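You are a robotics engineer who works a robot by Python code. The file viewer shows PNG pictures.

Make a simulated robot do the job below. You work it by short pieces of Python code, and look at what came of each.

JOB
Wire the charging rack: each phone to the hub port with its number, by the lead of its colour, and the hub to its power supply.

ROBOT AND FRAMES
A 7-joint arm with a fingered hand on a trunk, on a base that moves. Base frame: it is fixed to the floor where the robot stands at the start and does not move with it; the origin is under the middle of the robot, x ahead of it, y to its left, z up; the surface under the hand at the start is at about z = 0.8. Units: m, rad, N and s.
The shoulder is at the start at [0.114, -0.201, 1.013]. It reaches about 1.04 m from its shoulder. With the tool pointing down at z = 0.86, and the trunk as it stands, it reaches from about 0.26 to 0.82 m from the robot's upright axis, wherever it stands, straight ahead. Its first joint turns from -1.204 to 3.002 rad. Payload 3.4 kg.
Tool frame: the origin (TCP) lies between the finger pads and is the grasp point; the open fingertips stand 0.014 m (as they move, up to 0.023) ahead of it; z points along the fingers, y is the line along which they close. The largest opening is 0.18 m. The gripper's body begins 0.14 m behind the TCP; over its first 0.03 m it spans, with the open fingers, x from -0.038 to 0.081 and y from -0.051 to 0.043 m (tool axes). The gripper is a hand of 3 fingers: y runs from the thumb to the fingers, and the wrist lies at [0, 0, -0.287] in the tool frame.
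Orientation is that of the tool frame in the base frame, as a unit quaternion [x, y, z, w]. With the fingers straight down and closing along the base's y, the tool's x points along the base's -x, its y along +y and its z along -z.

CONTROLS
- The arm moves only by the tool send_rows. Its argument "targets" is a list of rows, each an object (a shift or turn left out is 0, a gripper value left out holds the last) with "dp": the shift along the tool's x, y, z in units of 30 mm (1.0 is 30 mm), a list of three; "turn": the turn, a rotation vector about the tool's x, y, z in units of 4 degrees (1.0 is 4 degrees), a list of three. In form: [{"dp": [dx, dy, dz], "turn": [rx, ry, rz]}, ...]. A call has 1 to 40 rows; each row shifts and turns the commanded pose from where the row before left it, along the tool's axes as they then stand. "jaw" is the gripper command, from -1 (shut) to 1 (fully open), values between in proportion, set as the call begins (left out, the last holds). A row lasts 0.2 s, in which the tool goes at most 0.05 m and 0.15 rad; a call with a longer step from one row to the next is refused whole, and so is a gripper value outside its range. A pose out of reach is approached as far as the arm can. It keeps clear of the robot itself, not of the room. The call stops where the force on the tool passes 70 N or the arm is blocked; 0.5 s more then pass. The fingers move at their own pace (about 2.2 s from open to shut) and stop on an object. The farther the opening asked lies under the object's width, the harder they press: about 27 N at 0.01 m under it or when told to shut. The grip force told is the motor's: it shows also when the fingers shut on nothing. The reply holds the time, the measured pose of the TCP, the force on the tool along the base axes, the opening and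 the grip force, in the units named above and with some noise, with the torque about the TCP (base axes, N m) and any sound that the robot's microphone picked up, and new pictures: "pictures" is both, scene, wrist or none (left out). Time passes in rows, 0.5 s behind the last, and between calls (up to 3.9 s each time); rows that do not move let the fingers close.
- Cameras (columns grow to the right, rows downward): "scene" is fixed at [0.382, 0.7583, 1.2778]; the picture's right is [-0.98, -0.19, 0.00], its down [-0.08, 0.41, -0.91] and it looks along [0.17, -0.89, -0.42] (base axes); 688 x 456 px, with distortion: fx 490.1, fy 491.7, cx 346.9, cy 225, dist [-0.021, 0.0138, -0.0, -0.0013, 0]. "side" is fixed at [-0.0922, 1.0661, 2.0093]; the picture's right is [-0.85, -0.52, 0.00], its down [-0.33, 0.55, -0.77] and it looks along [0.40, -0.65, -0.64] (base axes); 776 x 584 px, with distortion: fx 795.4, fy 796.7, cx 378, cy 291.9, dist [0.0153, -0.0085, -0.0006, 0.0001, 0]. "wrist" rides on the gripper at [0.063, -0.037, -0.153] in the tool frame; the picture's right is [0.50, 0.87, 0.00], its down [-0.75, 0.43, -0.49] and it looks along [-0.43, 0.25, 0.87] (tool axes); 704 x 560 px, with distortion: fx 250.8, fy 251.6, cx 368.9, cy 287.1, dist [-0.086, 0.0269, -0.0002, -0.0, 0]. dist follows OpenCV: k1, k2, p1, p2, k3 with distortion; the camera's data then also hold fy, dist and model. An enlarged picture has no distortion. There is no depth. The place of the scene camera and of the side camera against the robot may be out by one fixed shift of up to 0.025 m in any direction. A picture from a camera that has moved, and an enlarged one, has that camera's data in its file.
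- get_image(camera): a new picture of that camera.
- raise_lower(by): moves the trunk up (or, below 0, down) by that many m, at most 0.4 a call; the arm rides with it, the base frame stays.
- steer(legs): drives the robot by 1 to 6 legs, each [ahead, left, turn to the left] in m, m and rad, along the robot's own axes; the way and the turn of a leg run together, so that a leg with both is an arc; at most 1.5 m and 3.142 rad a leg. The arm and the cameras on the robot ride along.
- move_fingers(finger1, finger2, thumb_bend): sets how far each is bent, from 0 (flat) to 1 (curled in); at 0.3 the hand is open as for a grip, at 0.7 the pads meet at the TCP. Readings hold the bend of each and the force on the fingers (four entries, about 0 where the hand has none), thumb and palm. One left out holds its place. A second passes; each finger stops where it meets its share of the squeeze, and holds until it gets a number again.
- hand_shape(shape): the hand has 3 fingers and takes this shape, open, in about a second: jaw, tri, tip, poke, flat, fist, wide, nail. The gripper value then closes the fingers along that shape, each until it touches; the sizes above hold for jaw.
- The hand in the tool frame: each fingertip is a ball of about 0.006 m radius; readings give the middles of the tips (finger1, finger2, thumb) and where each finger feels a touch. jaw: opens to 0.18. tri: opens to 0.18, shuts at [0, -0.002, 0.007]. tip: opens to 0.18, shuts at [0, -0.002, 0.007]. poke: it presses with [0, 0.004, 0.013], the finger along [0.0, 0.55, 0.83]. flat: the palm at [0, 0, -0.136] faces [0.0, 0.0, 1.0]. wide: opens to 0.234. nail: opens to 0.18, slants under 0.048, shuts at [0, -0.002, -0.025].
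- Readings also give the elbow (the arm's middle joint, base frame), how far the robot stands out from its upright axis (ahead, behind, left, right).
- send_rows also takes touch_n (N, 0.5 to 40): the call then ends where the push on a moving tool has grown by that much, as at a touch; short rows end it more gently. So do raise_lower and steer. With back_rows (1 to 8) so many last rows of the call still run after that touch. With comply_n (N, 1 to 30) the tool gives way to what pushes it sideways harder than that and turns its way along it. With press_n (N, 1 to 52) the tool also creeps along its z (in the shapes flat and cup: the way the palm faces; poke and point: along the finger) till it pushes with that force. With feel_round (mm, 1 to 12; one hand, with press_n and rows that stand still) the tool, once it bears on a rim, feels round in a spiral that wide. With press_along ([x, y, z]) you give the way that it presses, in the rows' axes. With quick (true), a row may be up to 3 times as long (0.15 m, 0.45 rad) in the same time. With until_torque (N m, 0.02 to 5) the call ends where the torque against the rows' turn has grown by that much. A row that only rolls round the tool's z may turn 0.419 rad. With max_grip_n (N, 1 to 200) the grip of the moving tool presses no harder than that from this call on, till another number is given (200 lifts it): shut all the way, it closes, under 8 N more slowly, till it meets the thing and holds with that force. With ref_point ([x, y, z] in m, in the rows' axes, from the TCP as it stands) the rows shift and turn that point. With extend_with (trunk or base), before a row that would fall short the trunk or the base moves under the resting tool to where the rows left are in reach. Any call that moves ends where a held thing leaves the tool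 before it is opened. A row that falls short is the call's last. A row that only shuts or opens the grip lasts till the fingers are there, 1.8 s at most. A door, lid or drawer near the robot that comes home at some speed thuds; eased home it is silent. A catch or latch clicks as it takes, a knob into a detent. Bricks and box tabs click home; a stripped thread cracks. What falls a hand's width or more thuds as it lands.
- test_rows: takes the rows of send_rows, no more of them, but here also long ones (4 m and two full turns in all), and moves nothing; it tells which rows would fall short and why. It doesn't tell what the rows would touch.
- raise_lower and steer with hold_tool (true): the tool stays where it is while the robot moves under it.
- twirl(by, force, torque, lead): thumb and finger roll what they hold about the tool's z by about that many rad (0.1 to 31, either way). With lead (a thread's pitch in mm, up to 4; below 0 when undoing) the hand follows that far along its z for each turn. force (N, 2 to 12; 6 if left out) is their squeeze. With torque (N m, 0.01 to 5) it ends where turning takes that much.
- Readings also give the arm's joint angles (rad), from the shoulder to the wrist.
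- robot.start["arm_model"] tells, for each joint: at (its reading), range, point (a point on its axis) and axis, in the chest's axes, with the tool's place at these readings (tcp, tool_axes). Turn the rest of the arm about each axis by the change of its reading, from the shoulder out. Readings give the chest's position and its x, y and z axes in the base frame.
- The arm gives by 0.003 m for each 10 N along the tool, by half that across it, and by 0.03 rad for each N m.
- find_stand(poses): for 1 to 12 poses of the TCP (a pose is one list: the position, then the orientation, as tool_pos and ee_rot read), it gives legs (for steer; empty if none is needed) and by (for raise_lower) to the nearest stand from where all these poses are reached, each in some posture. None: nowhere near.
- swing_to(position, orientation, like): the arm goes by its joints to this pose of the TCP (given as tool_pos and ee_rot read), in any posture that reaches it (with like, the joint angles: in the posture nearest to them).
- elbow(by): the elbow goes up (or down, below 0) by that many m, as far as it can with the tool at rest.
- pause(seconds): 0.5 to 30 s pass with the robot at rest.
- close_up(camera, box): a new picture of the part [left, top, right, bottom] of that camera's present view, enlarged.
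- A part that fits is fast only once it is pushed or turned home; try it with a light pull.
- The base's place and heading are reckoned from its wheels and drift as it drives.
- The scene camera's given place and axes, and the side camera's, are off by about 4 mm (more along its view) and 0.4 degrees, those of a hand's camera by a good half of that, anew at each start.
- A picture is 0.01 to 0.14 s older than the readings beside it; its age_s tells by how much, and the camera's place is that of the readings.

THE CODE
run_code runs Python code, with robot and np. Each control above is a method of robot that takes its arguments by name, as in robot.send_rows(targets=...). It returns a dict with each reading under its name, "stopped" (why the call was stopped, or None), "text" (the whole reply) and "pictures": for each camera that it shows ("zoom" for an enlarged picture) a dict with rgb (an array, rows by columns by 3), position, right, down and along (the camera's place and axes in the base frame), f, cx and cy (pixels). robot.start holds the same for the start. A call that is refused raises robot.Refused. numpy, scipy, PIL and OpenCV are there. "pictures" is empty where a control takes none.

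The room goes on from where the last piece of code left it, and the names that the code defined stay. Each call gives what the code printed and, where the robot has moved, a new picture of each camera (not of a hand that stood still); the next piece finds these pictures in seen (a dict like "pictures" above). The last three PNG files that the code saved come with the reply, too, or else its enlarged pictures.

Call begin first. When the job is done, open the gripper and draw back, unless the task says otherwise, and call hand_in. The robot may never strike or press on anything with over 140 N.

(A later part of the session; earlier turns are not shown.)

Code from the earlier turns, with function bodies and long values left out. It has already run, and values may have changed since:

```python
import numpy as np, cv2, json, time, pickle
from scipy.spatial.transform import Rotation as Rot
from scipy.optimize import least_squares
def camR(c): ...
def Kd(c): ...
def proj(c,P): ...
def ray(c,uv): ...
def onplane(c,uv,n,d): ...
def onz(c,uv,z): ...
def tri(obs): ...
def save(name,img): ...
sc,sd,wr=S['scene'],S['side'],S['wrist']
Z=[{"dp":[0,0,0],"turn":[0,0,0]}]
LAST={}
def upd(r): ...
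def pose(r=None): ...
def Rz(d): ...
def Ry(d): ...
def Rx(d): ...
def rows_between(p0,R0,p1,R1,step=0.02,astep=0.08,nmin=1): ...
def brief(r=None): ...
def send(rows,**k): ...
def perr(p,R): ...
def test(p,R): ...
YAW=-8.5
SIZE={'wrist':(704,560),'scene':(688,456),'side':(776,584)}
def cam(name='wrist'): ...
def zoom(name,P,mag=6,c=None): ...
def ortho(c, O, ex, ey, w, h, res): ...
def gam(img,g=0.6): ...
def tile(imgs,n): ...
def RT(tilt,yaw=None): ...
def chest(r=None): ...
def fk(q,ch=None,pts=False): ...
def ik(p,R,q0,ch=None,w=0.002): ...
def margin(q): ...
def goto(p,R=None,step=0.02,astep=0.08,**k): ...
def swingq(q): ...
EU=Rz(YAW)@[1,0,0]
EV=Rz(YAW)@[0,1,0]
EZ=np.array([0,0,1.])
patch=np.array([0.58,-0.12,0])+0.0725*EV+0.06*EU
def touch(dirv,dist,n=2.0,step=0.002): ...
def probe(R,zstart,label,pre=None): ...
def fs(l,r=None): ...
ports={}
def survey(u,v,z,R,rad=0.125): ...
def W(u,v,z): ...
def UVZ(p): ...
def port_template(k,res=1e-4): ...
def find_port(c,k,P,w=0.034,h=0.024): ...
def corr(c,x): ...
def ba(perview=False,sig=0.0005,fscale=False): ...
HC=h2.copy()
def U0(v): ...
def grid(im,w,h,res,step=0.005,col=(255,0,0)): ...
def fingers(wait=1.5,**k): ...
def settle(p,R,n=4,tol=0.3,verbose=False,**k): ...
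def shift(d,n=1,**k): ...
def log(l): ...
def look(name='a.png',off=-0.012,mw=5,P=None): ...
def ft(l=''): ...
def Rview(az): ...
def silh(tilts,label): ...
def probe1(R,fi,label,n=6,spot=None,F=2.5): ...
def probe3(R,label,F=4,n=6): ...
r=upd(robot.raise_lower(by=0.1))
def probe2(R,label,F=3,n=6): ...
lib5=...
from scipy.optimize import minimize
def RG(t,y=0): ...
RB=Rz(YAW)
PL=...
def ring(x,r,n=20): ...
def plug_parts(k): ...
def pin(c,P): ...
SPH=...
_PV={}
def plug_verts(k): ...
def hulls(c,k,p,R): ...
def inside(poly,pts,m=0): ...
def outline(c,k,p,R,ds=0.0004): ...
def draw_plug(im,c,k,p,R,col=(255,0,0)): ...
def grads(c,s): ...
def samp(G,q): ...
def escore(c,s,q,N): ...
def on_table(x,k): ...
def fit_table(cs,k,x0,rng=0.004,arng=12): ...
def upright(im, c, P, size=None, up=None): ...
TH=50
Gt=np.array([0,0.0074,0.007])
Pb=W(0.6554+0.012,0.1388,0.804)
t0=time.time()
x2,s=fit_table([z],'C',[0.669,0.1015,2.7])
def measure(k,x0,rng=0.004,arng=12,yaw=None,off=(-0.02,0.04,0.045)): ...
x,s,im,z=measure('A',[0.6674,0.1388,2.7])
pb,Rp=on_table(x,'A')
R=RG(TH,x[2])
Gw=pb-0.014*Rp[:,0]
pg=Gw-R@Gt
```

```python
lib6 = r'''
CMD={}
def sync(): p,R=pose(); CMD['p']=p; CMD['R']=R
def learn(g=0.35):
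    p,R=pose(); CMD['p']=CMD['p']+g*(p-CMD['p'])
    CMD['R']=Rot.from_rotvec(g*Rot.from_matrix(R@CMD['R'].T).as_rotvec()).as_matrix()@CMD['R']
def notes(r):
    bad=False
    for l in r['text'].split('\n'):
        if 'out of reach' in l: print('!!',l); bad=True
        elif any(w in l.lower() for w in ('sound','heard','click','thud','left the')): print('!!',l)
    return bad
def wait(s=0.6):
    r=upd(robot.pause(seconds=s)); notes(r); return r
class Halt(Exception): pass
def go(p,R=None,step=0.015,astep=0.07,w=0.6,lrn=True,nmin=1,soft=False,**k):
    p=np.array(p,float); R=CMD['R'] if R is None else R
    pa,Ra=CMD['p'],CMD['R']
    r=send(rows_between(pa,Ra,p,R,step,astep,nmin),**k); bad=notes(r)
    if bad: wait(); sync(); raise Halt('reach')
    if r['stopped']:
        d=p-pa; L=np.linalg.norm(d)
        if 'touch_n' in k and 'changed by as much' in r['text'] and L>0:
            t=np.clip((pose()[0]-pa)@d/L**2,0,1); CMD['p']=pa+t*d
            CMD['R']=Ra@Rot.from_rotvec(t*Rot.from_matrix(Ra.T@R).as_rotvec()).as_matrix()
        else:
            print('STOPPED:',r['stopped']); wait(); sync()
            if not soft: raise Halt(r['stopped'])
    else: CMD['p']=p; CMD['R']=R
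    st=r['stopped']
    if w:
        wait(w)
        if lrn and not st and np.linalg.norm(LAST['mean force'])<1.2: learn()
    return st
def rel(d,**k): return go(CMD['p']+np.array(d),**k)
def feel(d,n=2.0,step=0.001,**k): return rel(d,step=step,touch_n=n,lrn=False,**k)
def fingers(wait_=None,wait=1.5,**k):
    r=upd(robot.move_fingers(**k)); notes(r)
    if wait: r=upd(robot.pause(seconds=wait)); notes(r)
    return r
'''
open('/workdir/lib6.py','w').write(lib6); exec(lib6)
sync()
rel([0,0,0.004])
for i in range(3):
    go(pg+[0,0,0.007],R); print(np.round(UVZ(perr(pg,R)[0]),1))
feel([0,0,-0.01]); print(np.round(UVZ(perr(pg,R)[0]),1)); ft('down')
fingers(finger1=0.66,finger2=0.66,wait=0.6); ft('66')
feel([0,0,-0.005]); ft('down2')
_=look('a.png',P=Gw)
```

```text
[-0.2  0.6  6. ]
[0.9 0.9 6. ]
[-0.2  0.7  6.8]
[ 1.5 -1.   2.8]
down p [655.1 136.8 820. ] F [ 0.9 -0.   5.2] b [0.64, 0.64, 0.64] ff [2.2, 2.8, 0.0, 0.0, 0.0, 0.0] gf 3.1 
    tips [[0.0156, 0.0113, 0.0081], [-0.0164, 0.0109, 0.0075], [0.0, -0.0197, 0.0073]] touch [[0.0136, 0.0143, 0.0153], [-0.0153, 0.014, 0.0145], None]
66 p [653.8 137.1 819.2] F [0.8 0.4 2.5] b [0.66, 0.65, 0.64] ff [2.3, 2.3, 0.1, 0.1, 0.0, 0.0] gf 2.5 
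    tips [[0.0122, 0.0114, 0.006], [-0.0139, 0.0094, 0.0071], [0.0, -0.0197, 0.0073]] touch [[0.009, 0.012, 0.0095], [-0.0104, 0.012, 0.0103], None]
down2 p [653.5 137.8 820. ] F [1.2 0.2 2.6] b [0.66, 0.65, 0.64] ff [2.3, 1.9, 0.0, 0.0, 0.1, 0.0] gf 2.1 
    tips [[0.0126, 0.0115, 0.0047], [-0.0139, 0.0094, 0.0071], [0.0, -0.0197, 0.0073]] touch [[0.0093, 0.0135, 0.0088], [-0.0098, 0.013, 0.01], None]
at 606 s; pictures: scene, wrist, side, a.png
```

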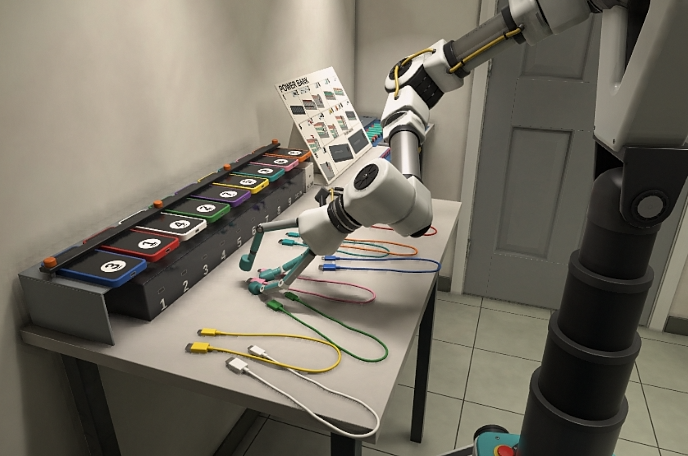

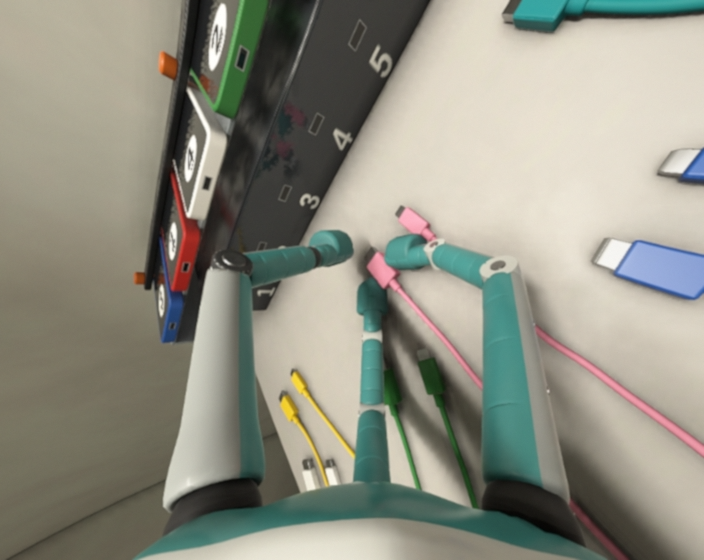

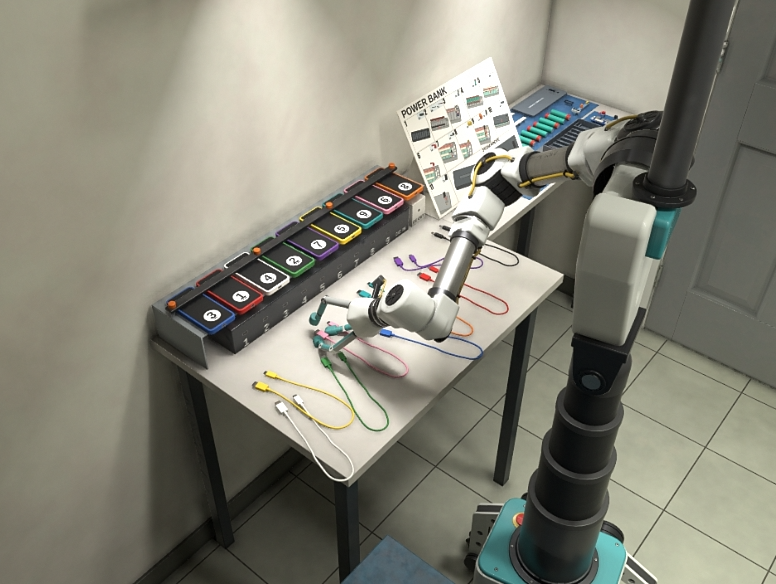

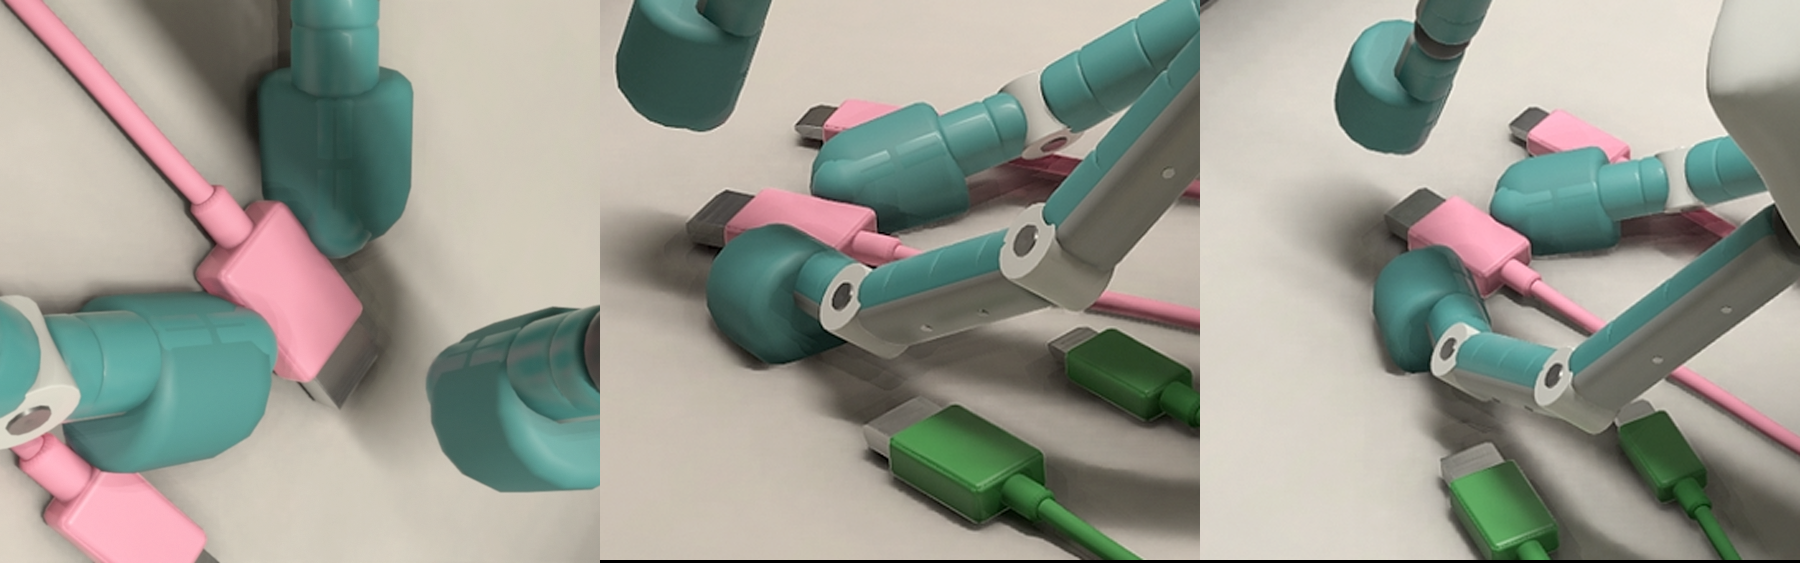

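```python
fingers(finger1=0.675,finger2=0.675,wait=0.6); ft('675')
fingers(finger1=0.69,finger2=0.69,wait=0.6); ft('69')
_=look('a.png',P=Gw)
rel([0,0,0.006],step=0.002); ft('up6')
rel([0,0,0.03],step=0.005); ft('up36')
_=look('b.png',P=Gw+[0,0,0.036])
```

```text
675 p [653.8 137.9 820.1] F [ 1.1 -0.   2.6] b [0.66, 0.66, 0.64] ff [5.5, 4.3, 0.0, 0.0, 0.0, 0.0] gf 4.9 
    tips [[0.0131, 0.0102, 0.0074], [-0.0125, 0.0084, 0.0076], [0.0, -0.0197, 0.0073]] touch [[0.0099, 0.0111, 0.0089], [-0.0078, 0.0095, 0.0081], None]
69 p [653.1 138.6 818.1] F [-0.5 -0.3 -0.1] b [0.66, 0.67, 0.64] ff [9.5, 9.5, 0.1, 0.0, 0.0, 0.0] gf 9.6 
    tips [[0.0128, 0.0066, 0.0084], [-0.0109, 0.005, 0.0082], [0.0, -0.0197, 0.0073]] touch [[0.0088, 0.0061, 0.0078], [-0.0075, 0.0058, 0.0078], None]
up6 p [652.9 138.1 826.4] F [ 0.1  0.1 -0.2] b [0.66, 0.67, 0.64] ff [9.5, 9.5, 0.0, 0.0, 0.1, 0.0] gf 9.2 
    tips [[0.0128, 0.0066, 0.0084], [-0.0109, 0.005, 0.0082], [0.0, -0.0197, 0.0073]] touch [[0.0087, 0.0066, 0.0079], [-0.0068, 0.0056, 0.0078], None]
up36 p [651.6 137.9 854.5] F [-0.   0.6 -0.4] b [0.66, 0.68, 0.64] ff [9.5, 9.5, 0.0, 0.1, 0.0, 0.0] gf 9.8 
    tips [[0.0128, 0.0066, 0.0084], [-0.0109, 0.005, 0.0082], [0.0, -0.0197, 0.0073]] touch [[0.0091, 0.006, 0.0091], [-0.0075, 0.0061, 0.0079], None]
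at 613 s; pictures: scene, wrist, side, a.png, b.png
```

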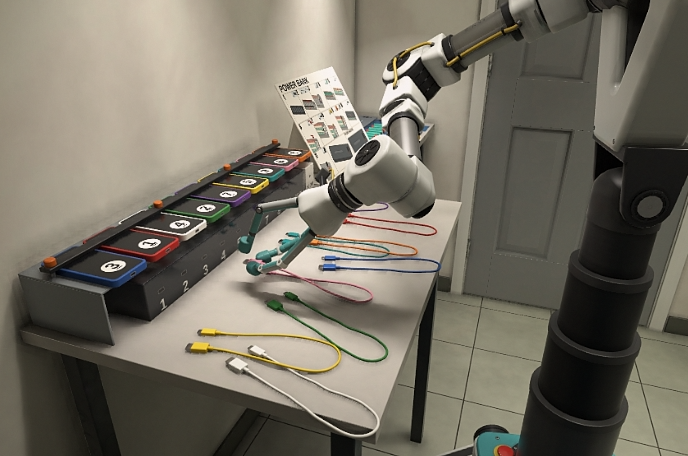

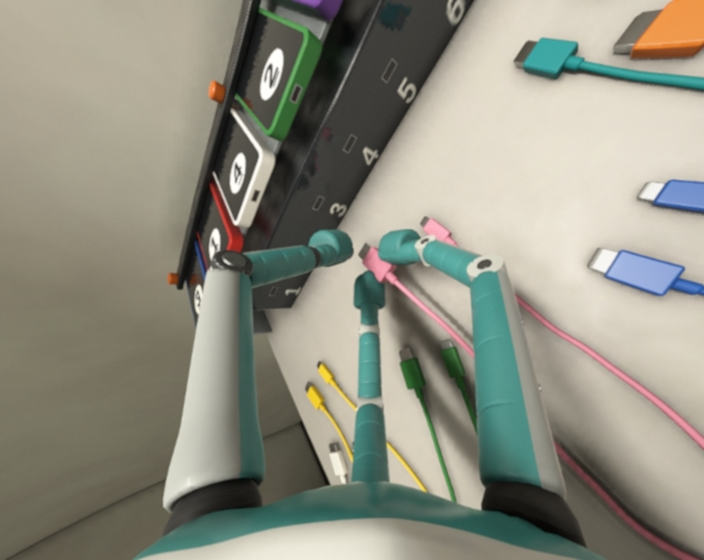

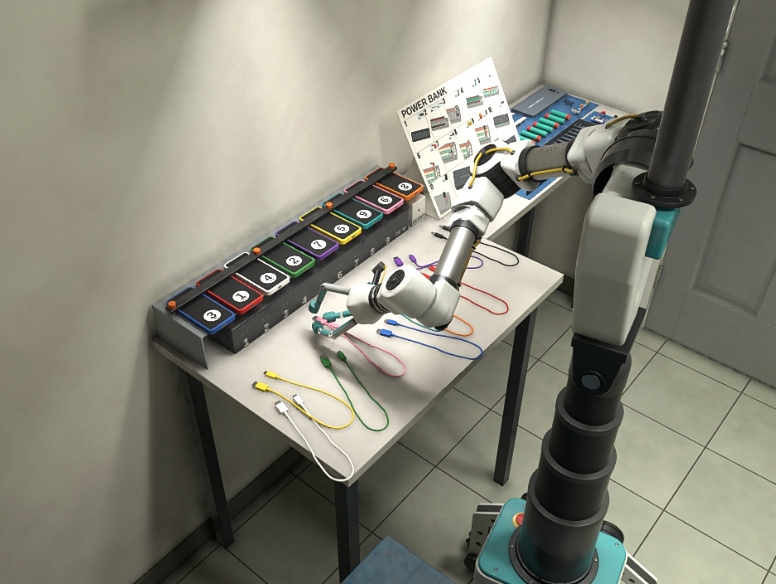

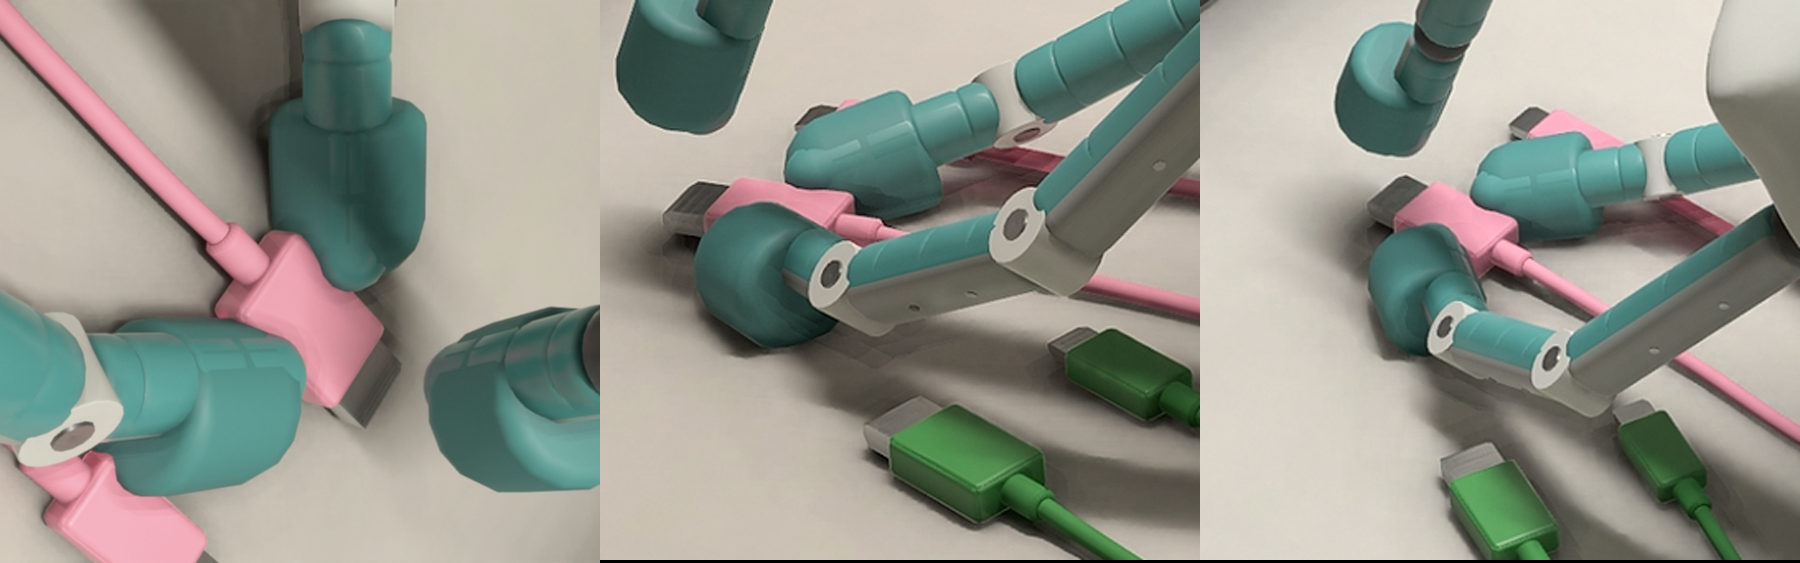

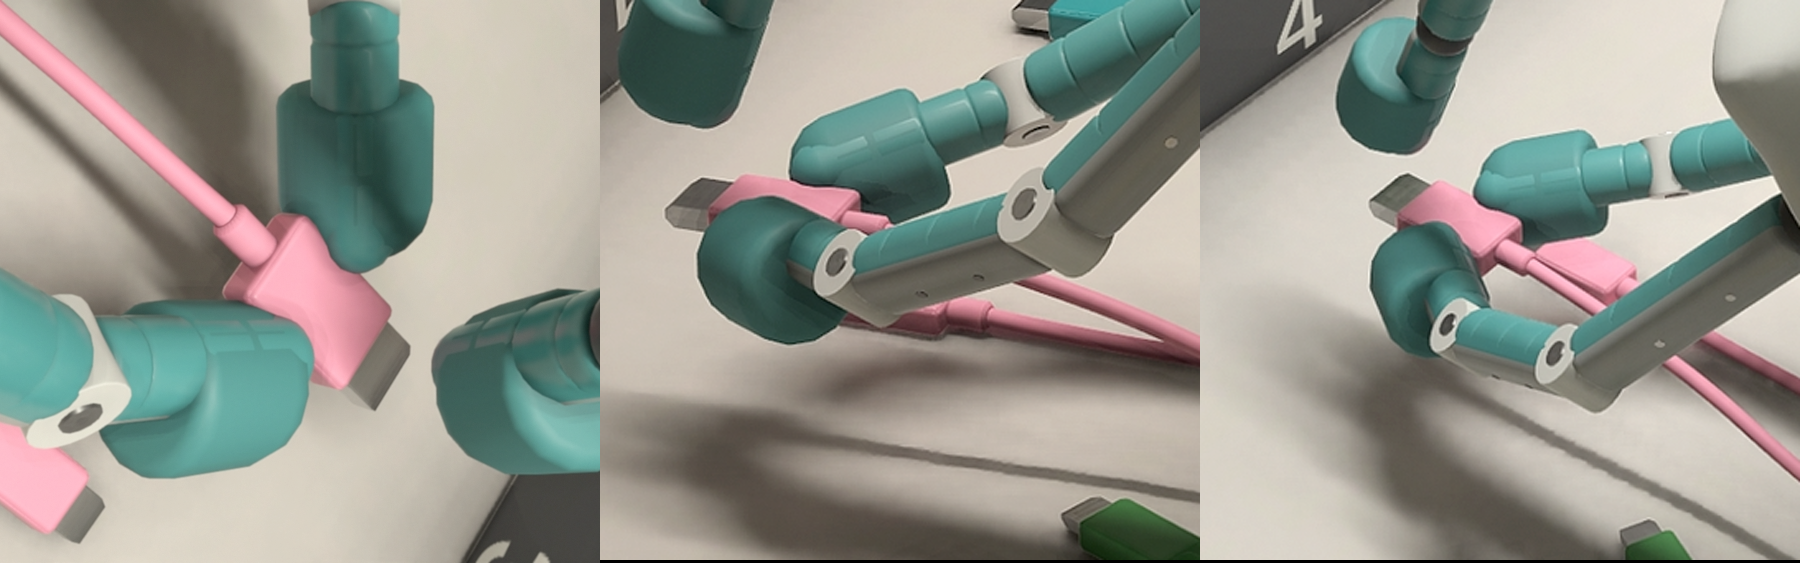

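```python
z0=dict(sc); z0.update(f=1043.5,cx=700.7,cy=202.5); z0.pop('dist'); z0.pop('fy')
man={'H1':(305,342),'H2':(353,303),'H3':(397,271),'H5':(471,215),'blue':(245,306),'red':(319,256),'white':(382,211),'teal':(562,93)}
def shifted(c,t): d=dict(c); d['position']=np.array(c['position'])+t; return d
s=least_squares(lambda t:np.concatenate([pin(shifted(z0,t),ports[k])[0][0]-uv for k,uv in man.items()]),np.zeros(3),x_scale=0.01); t0=s.x; print(t0,np.abs(s.fun).max())
FC={}; FZ={}
for name in ('scene','side'):
    c=cam(name); h=np.r_[camR(c)@t0,0,0,0]
    zs={k:zoom(name,P-t0,6,c) for k,P in ports.items()}; FZ[name]=zs
    for it in range(2):
        ob=[]
        for k,z in zs.items():
            uv,Q,sc_,im=find_port(corr(z,h),k,ports[k],*((0.05,0.03) if it==0 else (0.024,0.016)))
            if sc_>0.7: ob.append((k,uv,z))
        f=lambda h:np.r_[np.concatenate([pin(corr(z,h),ports[k])[0][0]-uv for k,uv,z in ob]),(h[:3]-camR(c)@t0)/0.01,h[3:]/0.01]
        s=least_squares(f,h,x_scale=0.01,loss='soft_l1'); h=s.x
    print(name,h[:3]*1000,np.degrees(h[3:]),{k:np.round(e,1).tolist() for (k,_,_),e in zip(ob,s.fun[:-6].reshape(-1,2))})
    FC[name]=h
wait(5); ft()
```

```text
[-0.0105 -0.008  -0.0179] 2.4180631722723547
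scene [12.4291 12.5237  0.0357] [-0.0524 -0.249   0.1958] {'H1': [0.1, 0.2], 'H2': [0.0, 0.1], 'H3': [0.0, -0.2], 'H4': [0.0, -0.2], 'H5': [-0.1, 0.1], 'H9': [0.1, 0.2], 'blue': [-0.1, 0.1], 'red': [0.0, -0.0], 'white': [0.0, -0.2], 'green': [-0.1, 0.1], 'purple': [-0.1, -0.2], 'yellow': [-0.1, 0.1], 'teal': [-0.0, 0.1], 'pink': [0.1, -0.2], 'orange': [-0.0, -0.0], 'DCIN': [0.1, 0.1], 'DCOUT': [0.0, -0.0]}
side [ 6.9128 13.0961  5.5697] [-0.0817  0.0695 -0.0211] {'H1': [0.0, 0.1], 'H2': [0.2, -0.1], 'H3': [-0.1, 0.1], 'H4': [-0.1, -0.0], 'H5': [-0.3, 0.1], 'H6': [0.3, -0.1], 'H7': [0.1, -0.1], 'H8': [0.1, 0.1], 'H9': [0.2, -0.0], 'blue': [-0.1, -0.1], 'red': [-0.1, 0.1], 'white': [0.0, 0.0], 'green': [-0.0, -0.0], 'purple': [-0.2, 0.1], 'yellow': [-0.1, -0.1], 'teal': [0.1, -0.0], 'pink': [0.0, 0.2], 'orange': [0.1, -0.2], 'DCIN': [-0.1, 0.2], 'DCOUT': [-0.1, -0.0]}
 p [651.4 137.8 854.3] F [-0.1 -0.  -0.1] b [0.66, 0.68, 0.64] ff [9.5, 9.5, 0.0, 0.0, 0.0, 0.1] gf 10.0 
    tips [[0.0128, 0.0066, 0.0084], [-0.0109, 0.005, 0.0082], [0.0, -0.0197, 0.0073]] touch [[0.0096, 0.0059, 0.0078], [-0.007, 0.006, 0.0084], None]
at 618 s; pictures: scene, wrist, side, 828_zoom.png, 829_zoom.png, 830_zoom.png
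```

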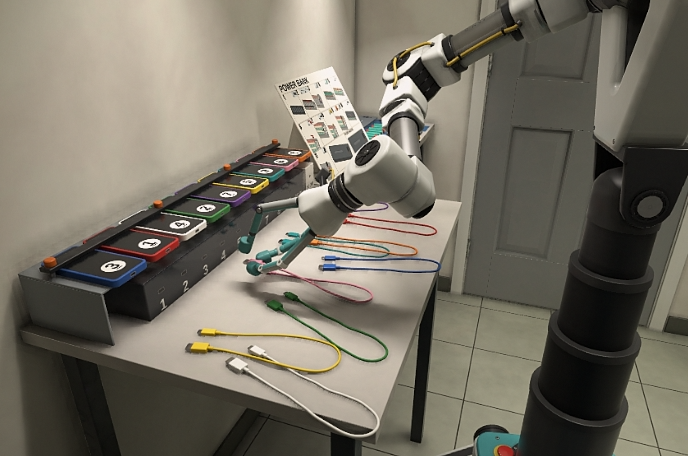

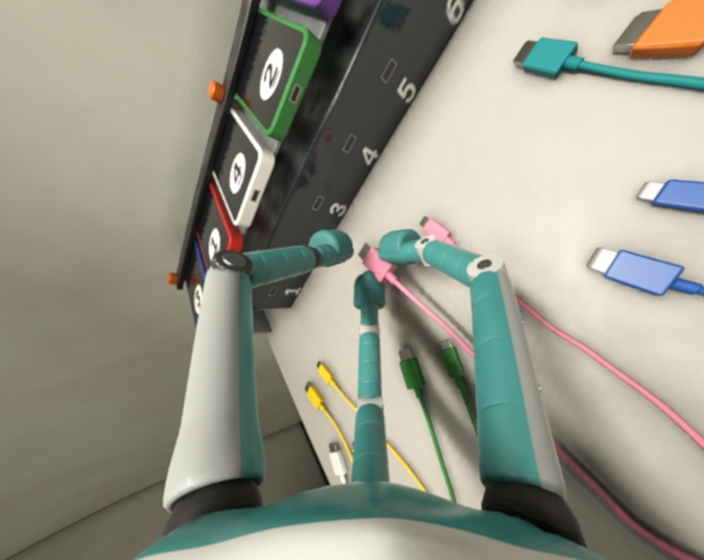

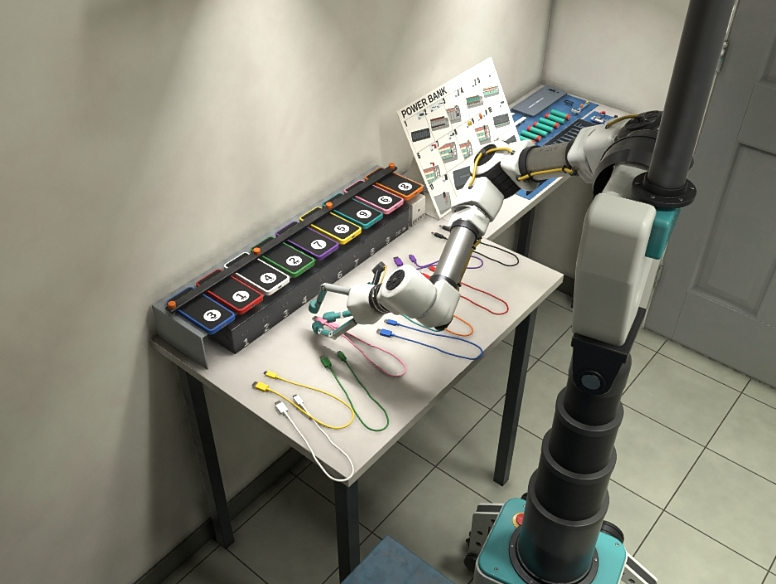

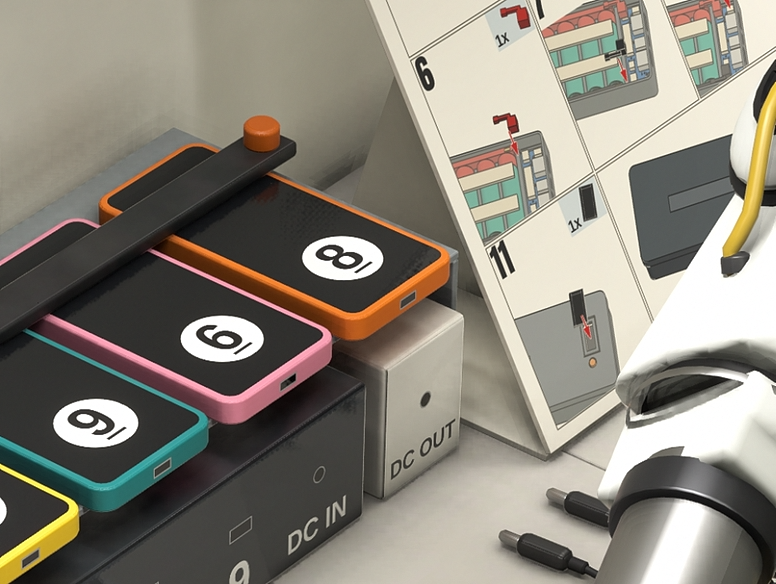

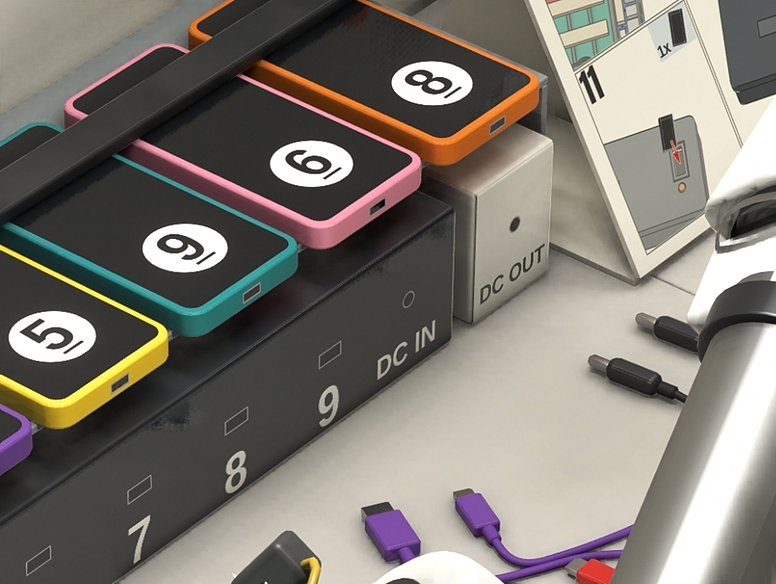

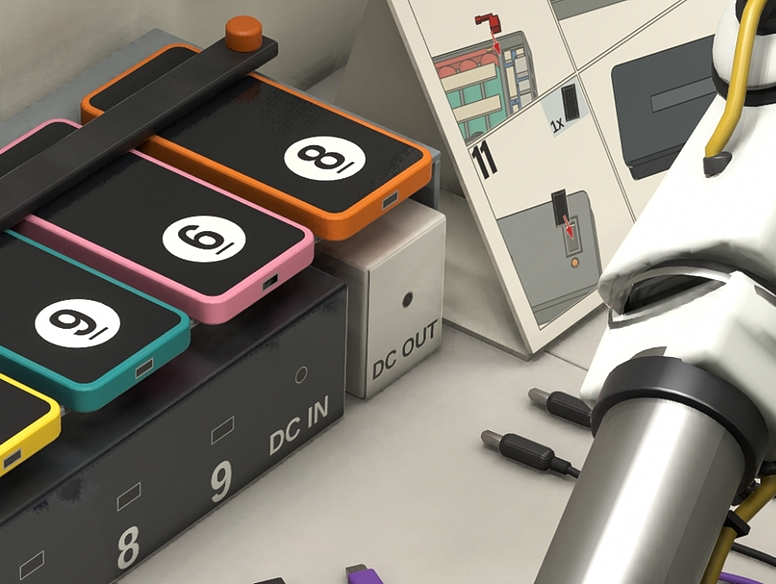

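```python
lib7 = r'''
BIAS=np.zeros(3)   # rack-frame place = reported place + BIAS (after base moves)
def caps(r=None):
    r=r or LAST; p,R=pose(r); p=p+BIAS; out=[]
    for t,az in zip(r['fingertips'],(30,150,270)):
        e=Rz(az)@[1,0,0]; t=np.array(t); f=lambda a,b: p+R@(t+e*a/1000+np.array([0,0,b/1000]))
        out+=[(f(0,0),f(0.1,0),0.0058),(f(7.5,2),f(15,-6.5),0.0128),(f(15,-10),f(29,-28),0.0075),(f(29,-28),f(46,-80),0.0085),(f(46,-80),f(22,-155),0.009)]
    out.append((p+R@[0,0,-0.175],p+R@[0,0,-0.2],0.05)); out.append((p+R@[0,0,-0.2],p+R@[0,0,-0.3],0.045))
    out.append((p+R@[0.07,-0.04,-0.165],p+R@[0.04,-0.02,-0.185],0.017))
    return out
def occluded(c,P,cp,own=False):
    o=np.array(c['position']); D=P-o; L=np.linalg.norm(D,axis=1); D=D/L[:,None]; m=np.zeros(len(P),bool)
    for a,b,r in (cp[:-3] if own else cp):
        n=max(2,int(np.linalg.norm(b-a)/(r*0.4))+1)
        for q in a+np.linspace(0,1,n)[:,None]*(b-a):
            t=np.clip(D@(q-o),0,L); m|=np.linalg.norm(o+D*t[:,None]-q,axis=1)<r
    return m
_FIX={}
def fzoom(name,P,mag=6):
    if name not in _FIX: _FIX[name]=robot.start['pictures'][name]
    c=_FIX[name]; cc=corr(c,FC[name]); Wd,H=SIZE[name]; u,v=proj(cc,P)[0]; w,h=Wd/mag,H/mag
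    l=float(np.clip(u-w/2,0,Wd-w)); t=float(np.clip(v-h/2,0,H-h))
    z=corr(robot.close_up(camera=name,box=[l,t,l+w,t+h])['pictures']['zoom'],FC[name]); z['name']=name; return z
def wzoom(P,mag=6,c=None,t=None):
    t=BIAS if t is None else t
    z=corr(zoom('wrist',P-t,mag,c),HC); z['position']=z['position']+t; z['name']='wrist'; return z
FILLED=set()
def wrist_shift(c,nmax=4,verbose=False):
    # where the hand camera truly is against the rack, from free sockets in view
    cp=caps(); cc=corr(c,HC); cc['position']=cc['position']+BIAS; cand=[]
    for k,P in ports.items():
        if k in FILLED: continue
        d=P-cc['position']; dist=np.linalg.norm(d); ca=d@cc['along']/dist
        if ca<0.62 or dist>0.36: continue
        u,v=proj(cc,P)[0]
        if not(45<u<659 and 35<v<525): continue
        Q=P+np.array([W(0,a,b) for a in (-0.008,0.008) for b in (-0.004,0.004)])
        if occluded(cc,Q,cp,True).any(): continue
        cand.append((dist/ca,k))
    ob=[]
    for _,k in sorted(cand)[:nmax+3]:
        z=wzoom(ports[k],6,c); uv,Q,s,im=find_port(z,k,ports[k],0.026,0.02)
        if s>0.8: ob.append((k,uv,z))
        if len(ob)>=nmax: break
    if not ob: print('no sockets seen'); return BIAS.copy(),0
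    def f(t):
        o=[]
        for k,uv,z in ob:
            d=dict(z); d['position']=z['position']+t; q,Z_=pin(d,ports[k]); o.append((q[0]-uv)*Z_[0]/z['f']/0.00005)
        return np.r_[np.concatenate(o),t/0.001]
    s=least_squares(f,np.zeros(3),x_scale=0.001,loss='soft_l1',f_scale=2)
    if verbose: print('  cam shift',np.round(UVZ(s.x+BIAS)*1000,2),[k for k,_,_ in ob],'res',round(np.abs(s.fun[:-3]).max()*0.05,2))
    return s.x+BIAS,len(ob)
def fit6(cs,k,p0,R0,cp,rng=0.003,sig=(3,3,3,4,6,6),keep=None):
    ppm=[c['f']/pin(c,p0)[1][0]/1000 for c in cs]
    def prep(p,R,ds=0.0004):
        O=[]
        for c in cs:
            P,N,I=outline(c,k,p,R,ds); Pw=p+P@R.T; q,_=pin(c,Pw); H,Wd=c['rgb'].shape[:2]
            m=~occluded(c,Pw,cp,c['name']=='wrist')&(q[:,0]>3)&(q[:,1]>3)&(q[:,0]<Wd-4)&(q[:,1]<H-4)&(UVZ(Pw)[:,0]<U0(UVZ(p)[1])-0.0003)
            O.append((P[m],N[m]))
        return O
    wt=[1.0 if c['name']=='wrist' else 0.7 for c in cs]
    def S(s,i): return float(np.round(max(0.9,s*ppm[i]),1))
    def mk(y): return p0+R0@y[:3]/1000,R0@Rot.from_rotvec(np.radians(y[3:])).as_matrix()
    y=np.zeros(6)
    if rng>0:
        g=np.arange(-rng,rng+1e-6,0.0006); D=np.array([[a,b,c_] for a in g for b in g for c_ in g]); O=prep(p0,R0,0.001); best=[]
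        for ry,rz in [(0,0),(4,0),(-4,0),(0,4),(0,-4)]:
            R1=R0@Rot.from_rotvec(np.radians([0,ry,rz])).as_matrix(); tot=np.zeros(len(D))
            for i,(c,(P,N)) in enumerate(zip(cs,O)):
                if len(P)==0: continue
                Q=((p0+P@R1.T)[None]+(D@R0.T)[:,None]).reshape(-1,3)
                tot+=wt[i]*escore(c,S(0.35,i),pin(c,Q)[0],np.tile(N,(len(D),1))).reshape(len(D),-1).sum(1)
            tot-=0.2*((D*1000/np.array(sig[:3]))**2).sum(1)
            j=tot.argmax(); best.append((tot[j],np.r_[D[j]*1000,0,ry,rz]))
        y=max(best,key=lambda b:b[0])[1]
    sc6=np.array([1,1,1,5,4,4.])
    for s in (0.35,0.2,0.12):
        O=prep(*mk(y))
        def f(d):
            yy=y+d*sc6; p,R=mk(yy)
            return -sum(wt[i]*escore(c,S(s,i),pin(c,p+P@R.T)[0],N).sum() for i,(c,(P,N)) in enumerate(zip(cs,O)) if len(P))+0.5*((yy/np.array(sig))**2).sum()
        r=minimize(f,np.zeros(6),method='Nelder-Mead',options=dict(initial_simplex=np.r_[np.zeros((1,6)),np.eye(6)*s*1.2],xatol=0.01,fatol=0.01,maxfev=900))
        y=y+r.x*sc6
    p,R=mk(y); q=[(len(P),round(float(escore(c,S(0.12,i),pin(c,p+P@R.T)[0],N).mean()),2) if len(P) else 0) for i,(c,(P,N)) in enumerate(zip(cs,O))]
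    return p,R,q,O
def rpy(R): return np.round(Rot.from_matrix(RB.T@R).as_euler('ZYX',degrees=True)[::-1],1)   # roll, pitch (nose down +), yaw
def panel(cs,p,R=None,O=None,marks=(),size=(500,420),mm=56):
    ims=[]
    for i,c in enumerate(cs):
        ppm=c['f']/pin(c,p)[1][0]/1000; s=size[0]/mm/ppm
        a=pin(c,[p,p+0.001*EZ])[0]; d=a[1]-a[0]; ang=np.degrees(np.arctan2(d[0],-d[1]))
        M=cv2.getRotationMatrix2D((float(a[0][0]),float(a[0][1])),ang,s); M[:,2]+=np.array(size)/2-a[0]
        im=gam(cv2.warpAffine(c['rgb'],M,size,flags=cv2.INTER_CUBIC),0.75)
        def dots(Pw,col):
            for u in pin(c,Pw)[0]@M[:,:2].T+M[:,2]: cv2.circle(im,(int(round(u[0])),int(round(u[1]))),1,col,-1)
        if O is not None and len(O[i][0]): dots(p+O[i][0][::2]@R.T,(255,0,255))
        for m in marks: dots(np.atleast_2d(m),(0,255,0))
        ims.append(im)
    return tile(ims,len(ims))
HELD={}
def held_pose(t=None):
    p,R=pose(); t=BIAS if t is None else t
    return p+t+R@HELD['p'],R@HELD['R']
def see(first=False,name='a.png',sig=None,verbose=True,rng=None,marks=()):
    k=HELD['k']; c=cam(); t,n=wrist_shift(c,verbose=verbose)
    p0,R0=held_pose(t); ctr=p0-0.006*R0[:,0]
    cs=[wzoom(ctr,6,c,t),fzoom('scene',ctr),fzoom('side',ctr)]
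    p,R,q,O=fit6(cs,k,p0,R0,caps(),rng=(0.0042 if first else 0.0012) if rng is None else rng,sig=sig or ((3,2,2,3,5,5) if first else (1.5,1,1,2,3,3)))
    pt,Rt=pose(); old=HELD['p'].copy(); HELD['p']=Rt.T@(p-t-pt); HELD['R']=Rt.T@R; HELD['t']=t
    tip=p+R[:,0]*PL[k]['sl']/1000
    if verbose: print('  plug tip',np.round(UVZ(tip)*1000,2),'rpy',rpy(R),'slip',np.round(R.T@Rt@(HELD['p']-old)*1000,1),q)
    HELD['img']=panel(cs,p,R,O,marks); HELD['cs']=cs
    if name: save(name,HELD['img'])
    return p,R,tip
'''
open('/workdir/lib7.py','w').write(lib7); exec(lib7)
Rp0=RG(TH,0).T@RB
Gs=np.array([0.0008,0.006,0.008])
HELD.update(k='A',R=Rp0,p=Gs+Rp0@[0.014,0,-0.003])
t0=time.time(); see(True); print(time.time()-t0,HELD['p'],Rp0.T@(HELD['p']-Gs))
see(False,'b.png')
```

```text
cam shift [ 1.07 -0.37  0.17] ['white', 'H3', 'H4', 'green'] res 0.18
  plug tip [679.86 139.73 841.  ] rpy [2.6 0.5 4.6] slip [ 2.3  1.1 -0.7] [(203, 0.43), (158, 0.56), (194, 0.59)]
12.043280839920044 [-0.0004 -0.0017  0.0228] [ 0.0163  0.0012 -0.0036]
  cam shift [ 1.07 -0.37  0.17] ['white', 'H3', 'H4', 'green'] res 0.18
  plug tip [679.94 139.77 840.94] rpy [2.9 0.4 4.6] slip [ 0.1  0.  -0.1] [(202, 0.43), (159, 0.56), (192, 0.59)]
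at 618 s; pictures: a.png, b.png
```

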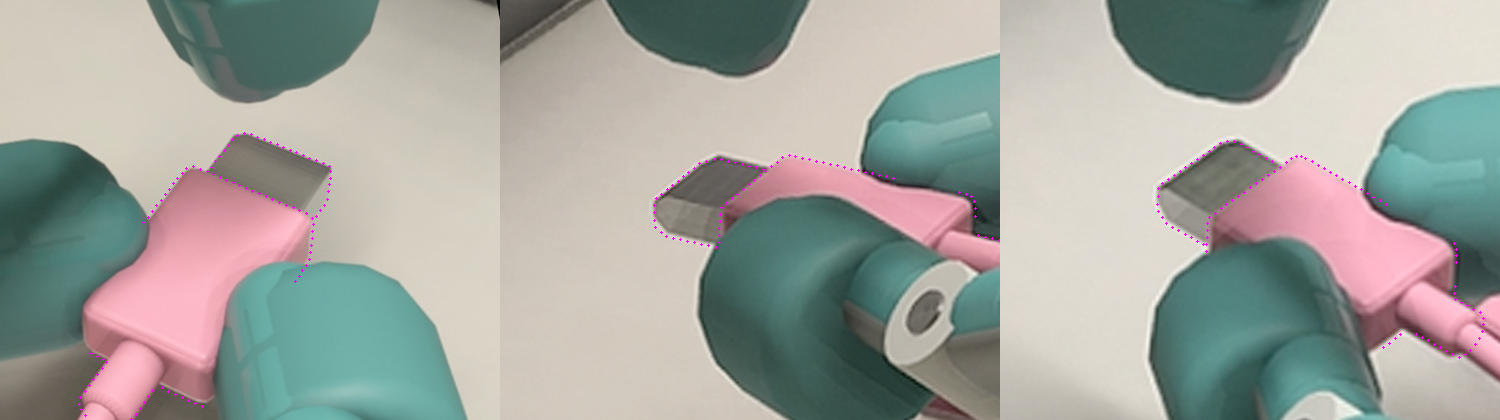

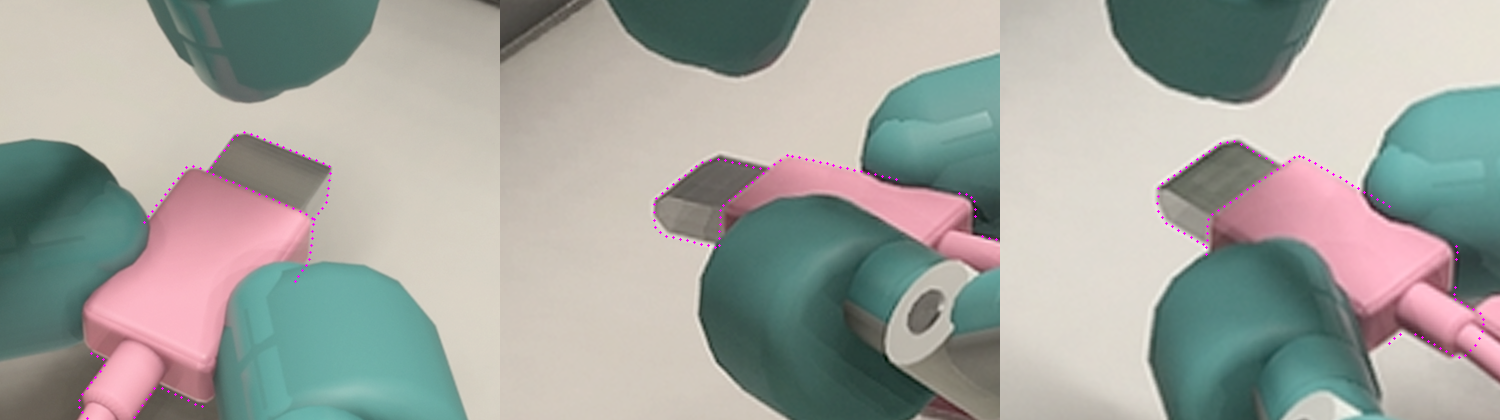

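```python
lib8 = r'''
for k in PL: PL[k].setdefault('cl',1.6); PL[k].setdefault('cw',0.6); PL[k].setdefault('ct',0.6)
def plug_parts(k):
    d=PL[k]; e=d['er']
    def box(x0,x1,w,t): return np.array([[x,y,z] for x in (x0,x1) for y in (-w/2,w/2) for z in (-t/2,t/2)],float)
    if k=='D':
        body=np.r_[ring(-e,d['Wd']/2-e),ring(-d['L']+e,d['Wd']/2-e)]
        shell=np.r_[ring(0,d['sw']/2),ring(d['sl']-d['cl'],d['sw']/2),ring(d['sl'],d['sw']/2-d['cw'])]
    else:
        body=box(-d['L']+e,-e,d['Wd']-2*e,d['T']-2*e)
        shell=np.r_[box(0,d['sl']-d['cl'],d['sw'],d['st']),box(0,d['sl'],d['sw']-2*d['cw'],d['st']-2*d['ct'])]
    rel=np.r_[ring(-d['L'],d['rr']),ring(-d['L']-d['rl'],d['rr'])]
    return [(body/1000,e/1000),(shell/1000,0),(rel/1000,0)]
'''
open('/workdir/lib8.py','w').write(lib8); exec(lib8)
def fit_dims(k,sets,names):
    d0=dict(PL[k]); n=len(names)
    def build(y):
        for a,v in zip(names,y[:n]): PL[k][a]=d0[a]+v
        _PV.pop(k,None)
        return [(p+R@y[n+6*j:n+6*j+3]/1000,R@Rot.from_rotvec(np.radians(4*y[n+6*j+3:n+6*j+6])).as_matrix()) for j,(cs,p,R,cp) in enumerate(sets)]
    y=np.zeros(n+6*len(sets))
    for it in range(5):
        ps=build(y); M=[]
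        for j,(cs,_,_,cp) in enumerate(sets):
            p,R=ps[j]
            for c in cs:
                P,N,I=outline(c,k,p,R,0.0003); Pw=p+P@R.T; q,Z_=pin(c,Pw); m=~occluded(c,Pw,cp,c['name']=='wrist'); q,N,I=q[m],N[m],I[m]; ppm=c['f']/Z_.mean()/1000
                ts=np.linspace(-0.8,0.8,33)*ppm; g=np.array([escore(c,1.0,q+t*N,N) for t in ts]); b=(g*(1-0.15*(ts[:,None]/ppm)**2)).argmax(0); ok=(g.max(0)>0.3)&(b>0)&(b<32)
                M.append((j,c,(q+ts[b][:,None]*N)[ok],I[ok],ppm))
        def f(y):
            ps=build(y); o=[]
            for j,c,q,I,ppm in M:
                H=hulls(c,k,*ps[j])
                for i in range(3):
                    poly=H[i][0]; e=np.roll(poly,-1,0)-poly; L=np.linalg.norm(e,axis=1); okk=L>1e-6; nn=np.c_[e[okk,1],-e[okk,0]]/L[okk,None]
                    o.append((((q[I==i][:,None]-poly[okk][None])*nn[None]).sum(2).max(1))/ppm/(0.06 if c['name']=='wrist' else 0.15))
            return np.r_[np.concatenate(o),y/0.6]
        s=least_squares(f,y,loss='cauchy',diff_step=None,max_nfev=25); y=s.x
    ps=build(y); print(k,{a:round(PL[k][a],2) for a in names},[ (np.round(UVZ(p)*1000,2),rpy(R)) for p,R in ps]); return ps
cp_=caps(); t=HELD['t']; c=cam()
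def views3(P): return [wzoom(P,6,c,t),fzoom('scene',P),fzoom('side',P)]
xa,xc=[0.565,0.052,15],[0.575,0.015,15]
csA=views3(W(0.555,0.05,0.804)); xa,s=fit_table(csA,'A',xa,0.008); print(xa,s)
csC=views3(W(0.565,0.013,0.804)); xc,s=fit_table(csC,'C',xc,0.008); print(xc,s)
csP=views3(W(0.66,0.101,0.804))
names=['L','Wd','T','er','sl','sw','st','cl','cw','ct','rr','rl']
ps=fit_dims('A',[(HELD['cs'],*held_pose(t),cp_),(csA,*on_table(xa,'A'),cp_)],names)
ps2=fit_dims('C',[(csC,*on_table(xc,'C'),cp_),(csP,*on_table([0.6678,0.1012,3.4],'C'),cp_)],names)
def pan(cs,k,p,R): return panel(cs,p,R,[outline(c,k,p,R)[:2] for c in cs])
save('a.png',tile([pan(HELD['cs'],'A',*ps[0]),pan(csA,'A',*ps[1]),pan(csC,'C',*ps2[0])],1))
```

```text
[ 0.5643  0.0492 18.7408] 0.5549649440807235
[ 0.5757  0.0128 18.1518] 0.5387089742734142
A {'L': np.float64(24.17), 'Wd': np.float64(15.63), 'T': np.float64(7.71), 'er': np.float64(1.53), 'sl': np.float64(8.95), 'sw': np.float64(11.16), 'st': np.float64(4.87), 'cl': np.float64(2.01), 'cw': np.float64(0.2), 'ct': np.float64(1.53), 'rr': np.float64(2.89), 'rl': np.float64(7.21)} [(array([671.08, 139.09, 841.4 ]), array([ 2. , -0.7,  4.6])), (array([564.51,  48.63, 802.94]), array([-2.4,  0.1, 18.3]))]
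C {'L': np.float64(20.93), 'Wd': np.float64(11.44), 'T': np.float64(6.38), 'er': np.float64(-0.0), 'sl': np.float64(6.62), 'sw': np.float64(7.57), 'st': np.float64(4.34), 'cl': np.float64(1.98), 'cw': np.float64(0.56), 'ct': np.float64(0.45), 'rr': np.float64(2.87), 'rl': np.float64(8.29)} [(array([575.86,  12.3 , 801.59]), array([ 0.6,  2. , 16.9])), (array([670.27, 100.11, 801.13]), array([1.2, 1.7, 4. ]))]
at 618 s; pictures: a.png
```

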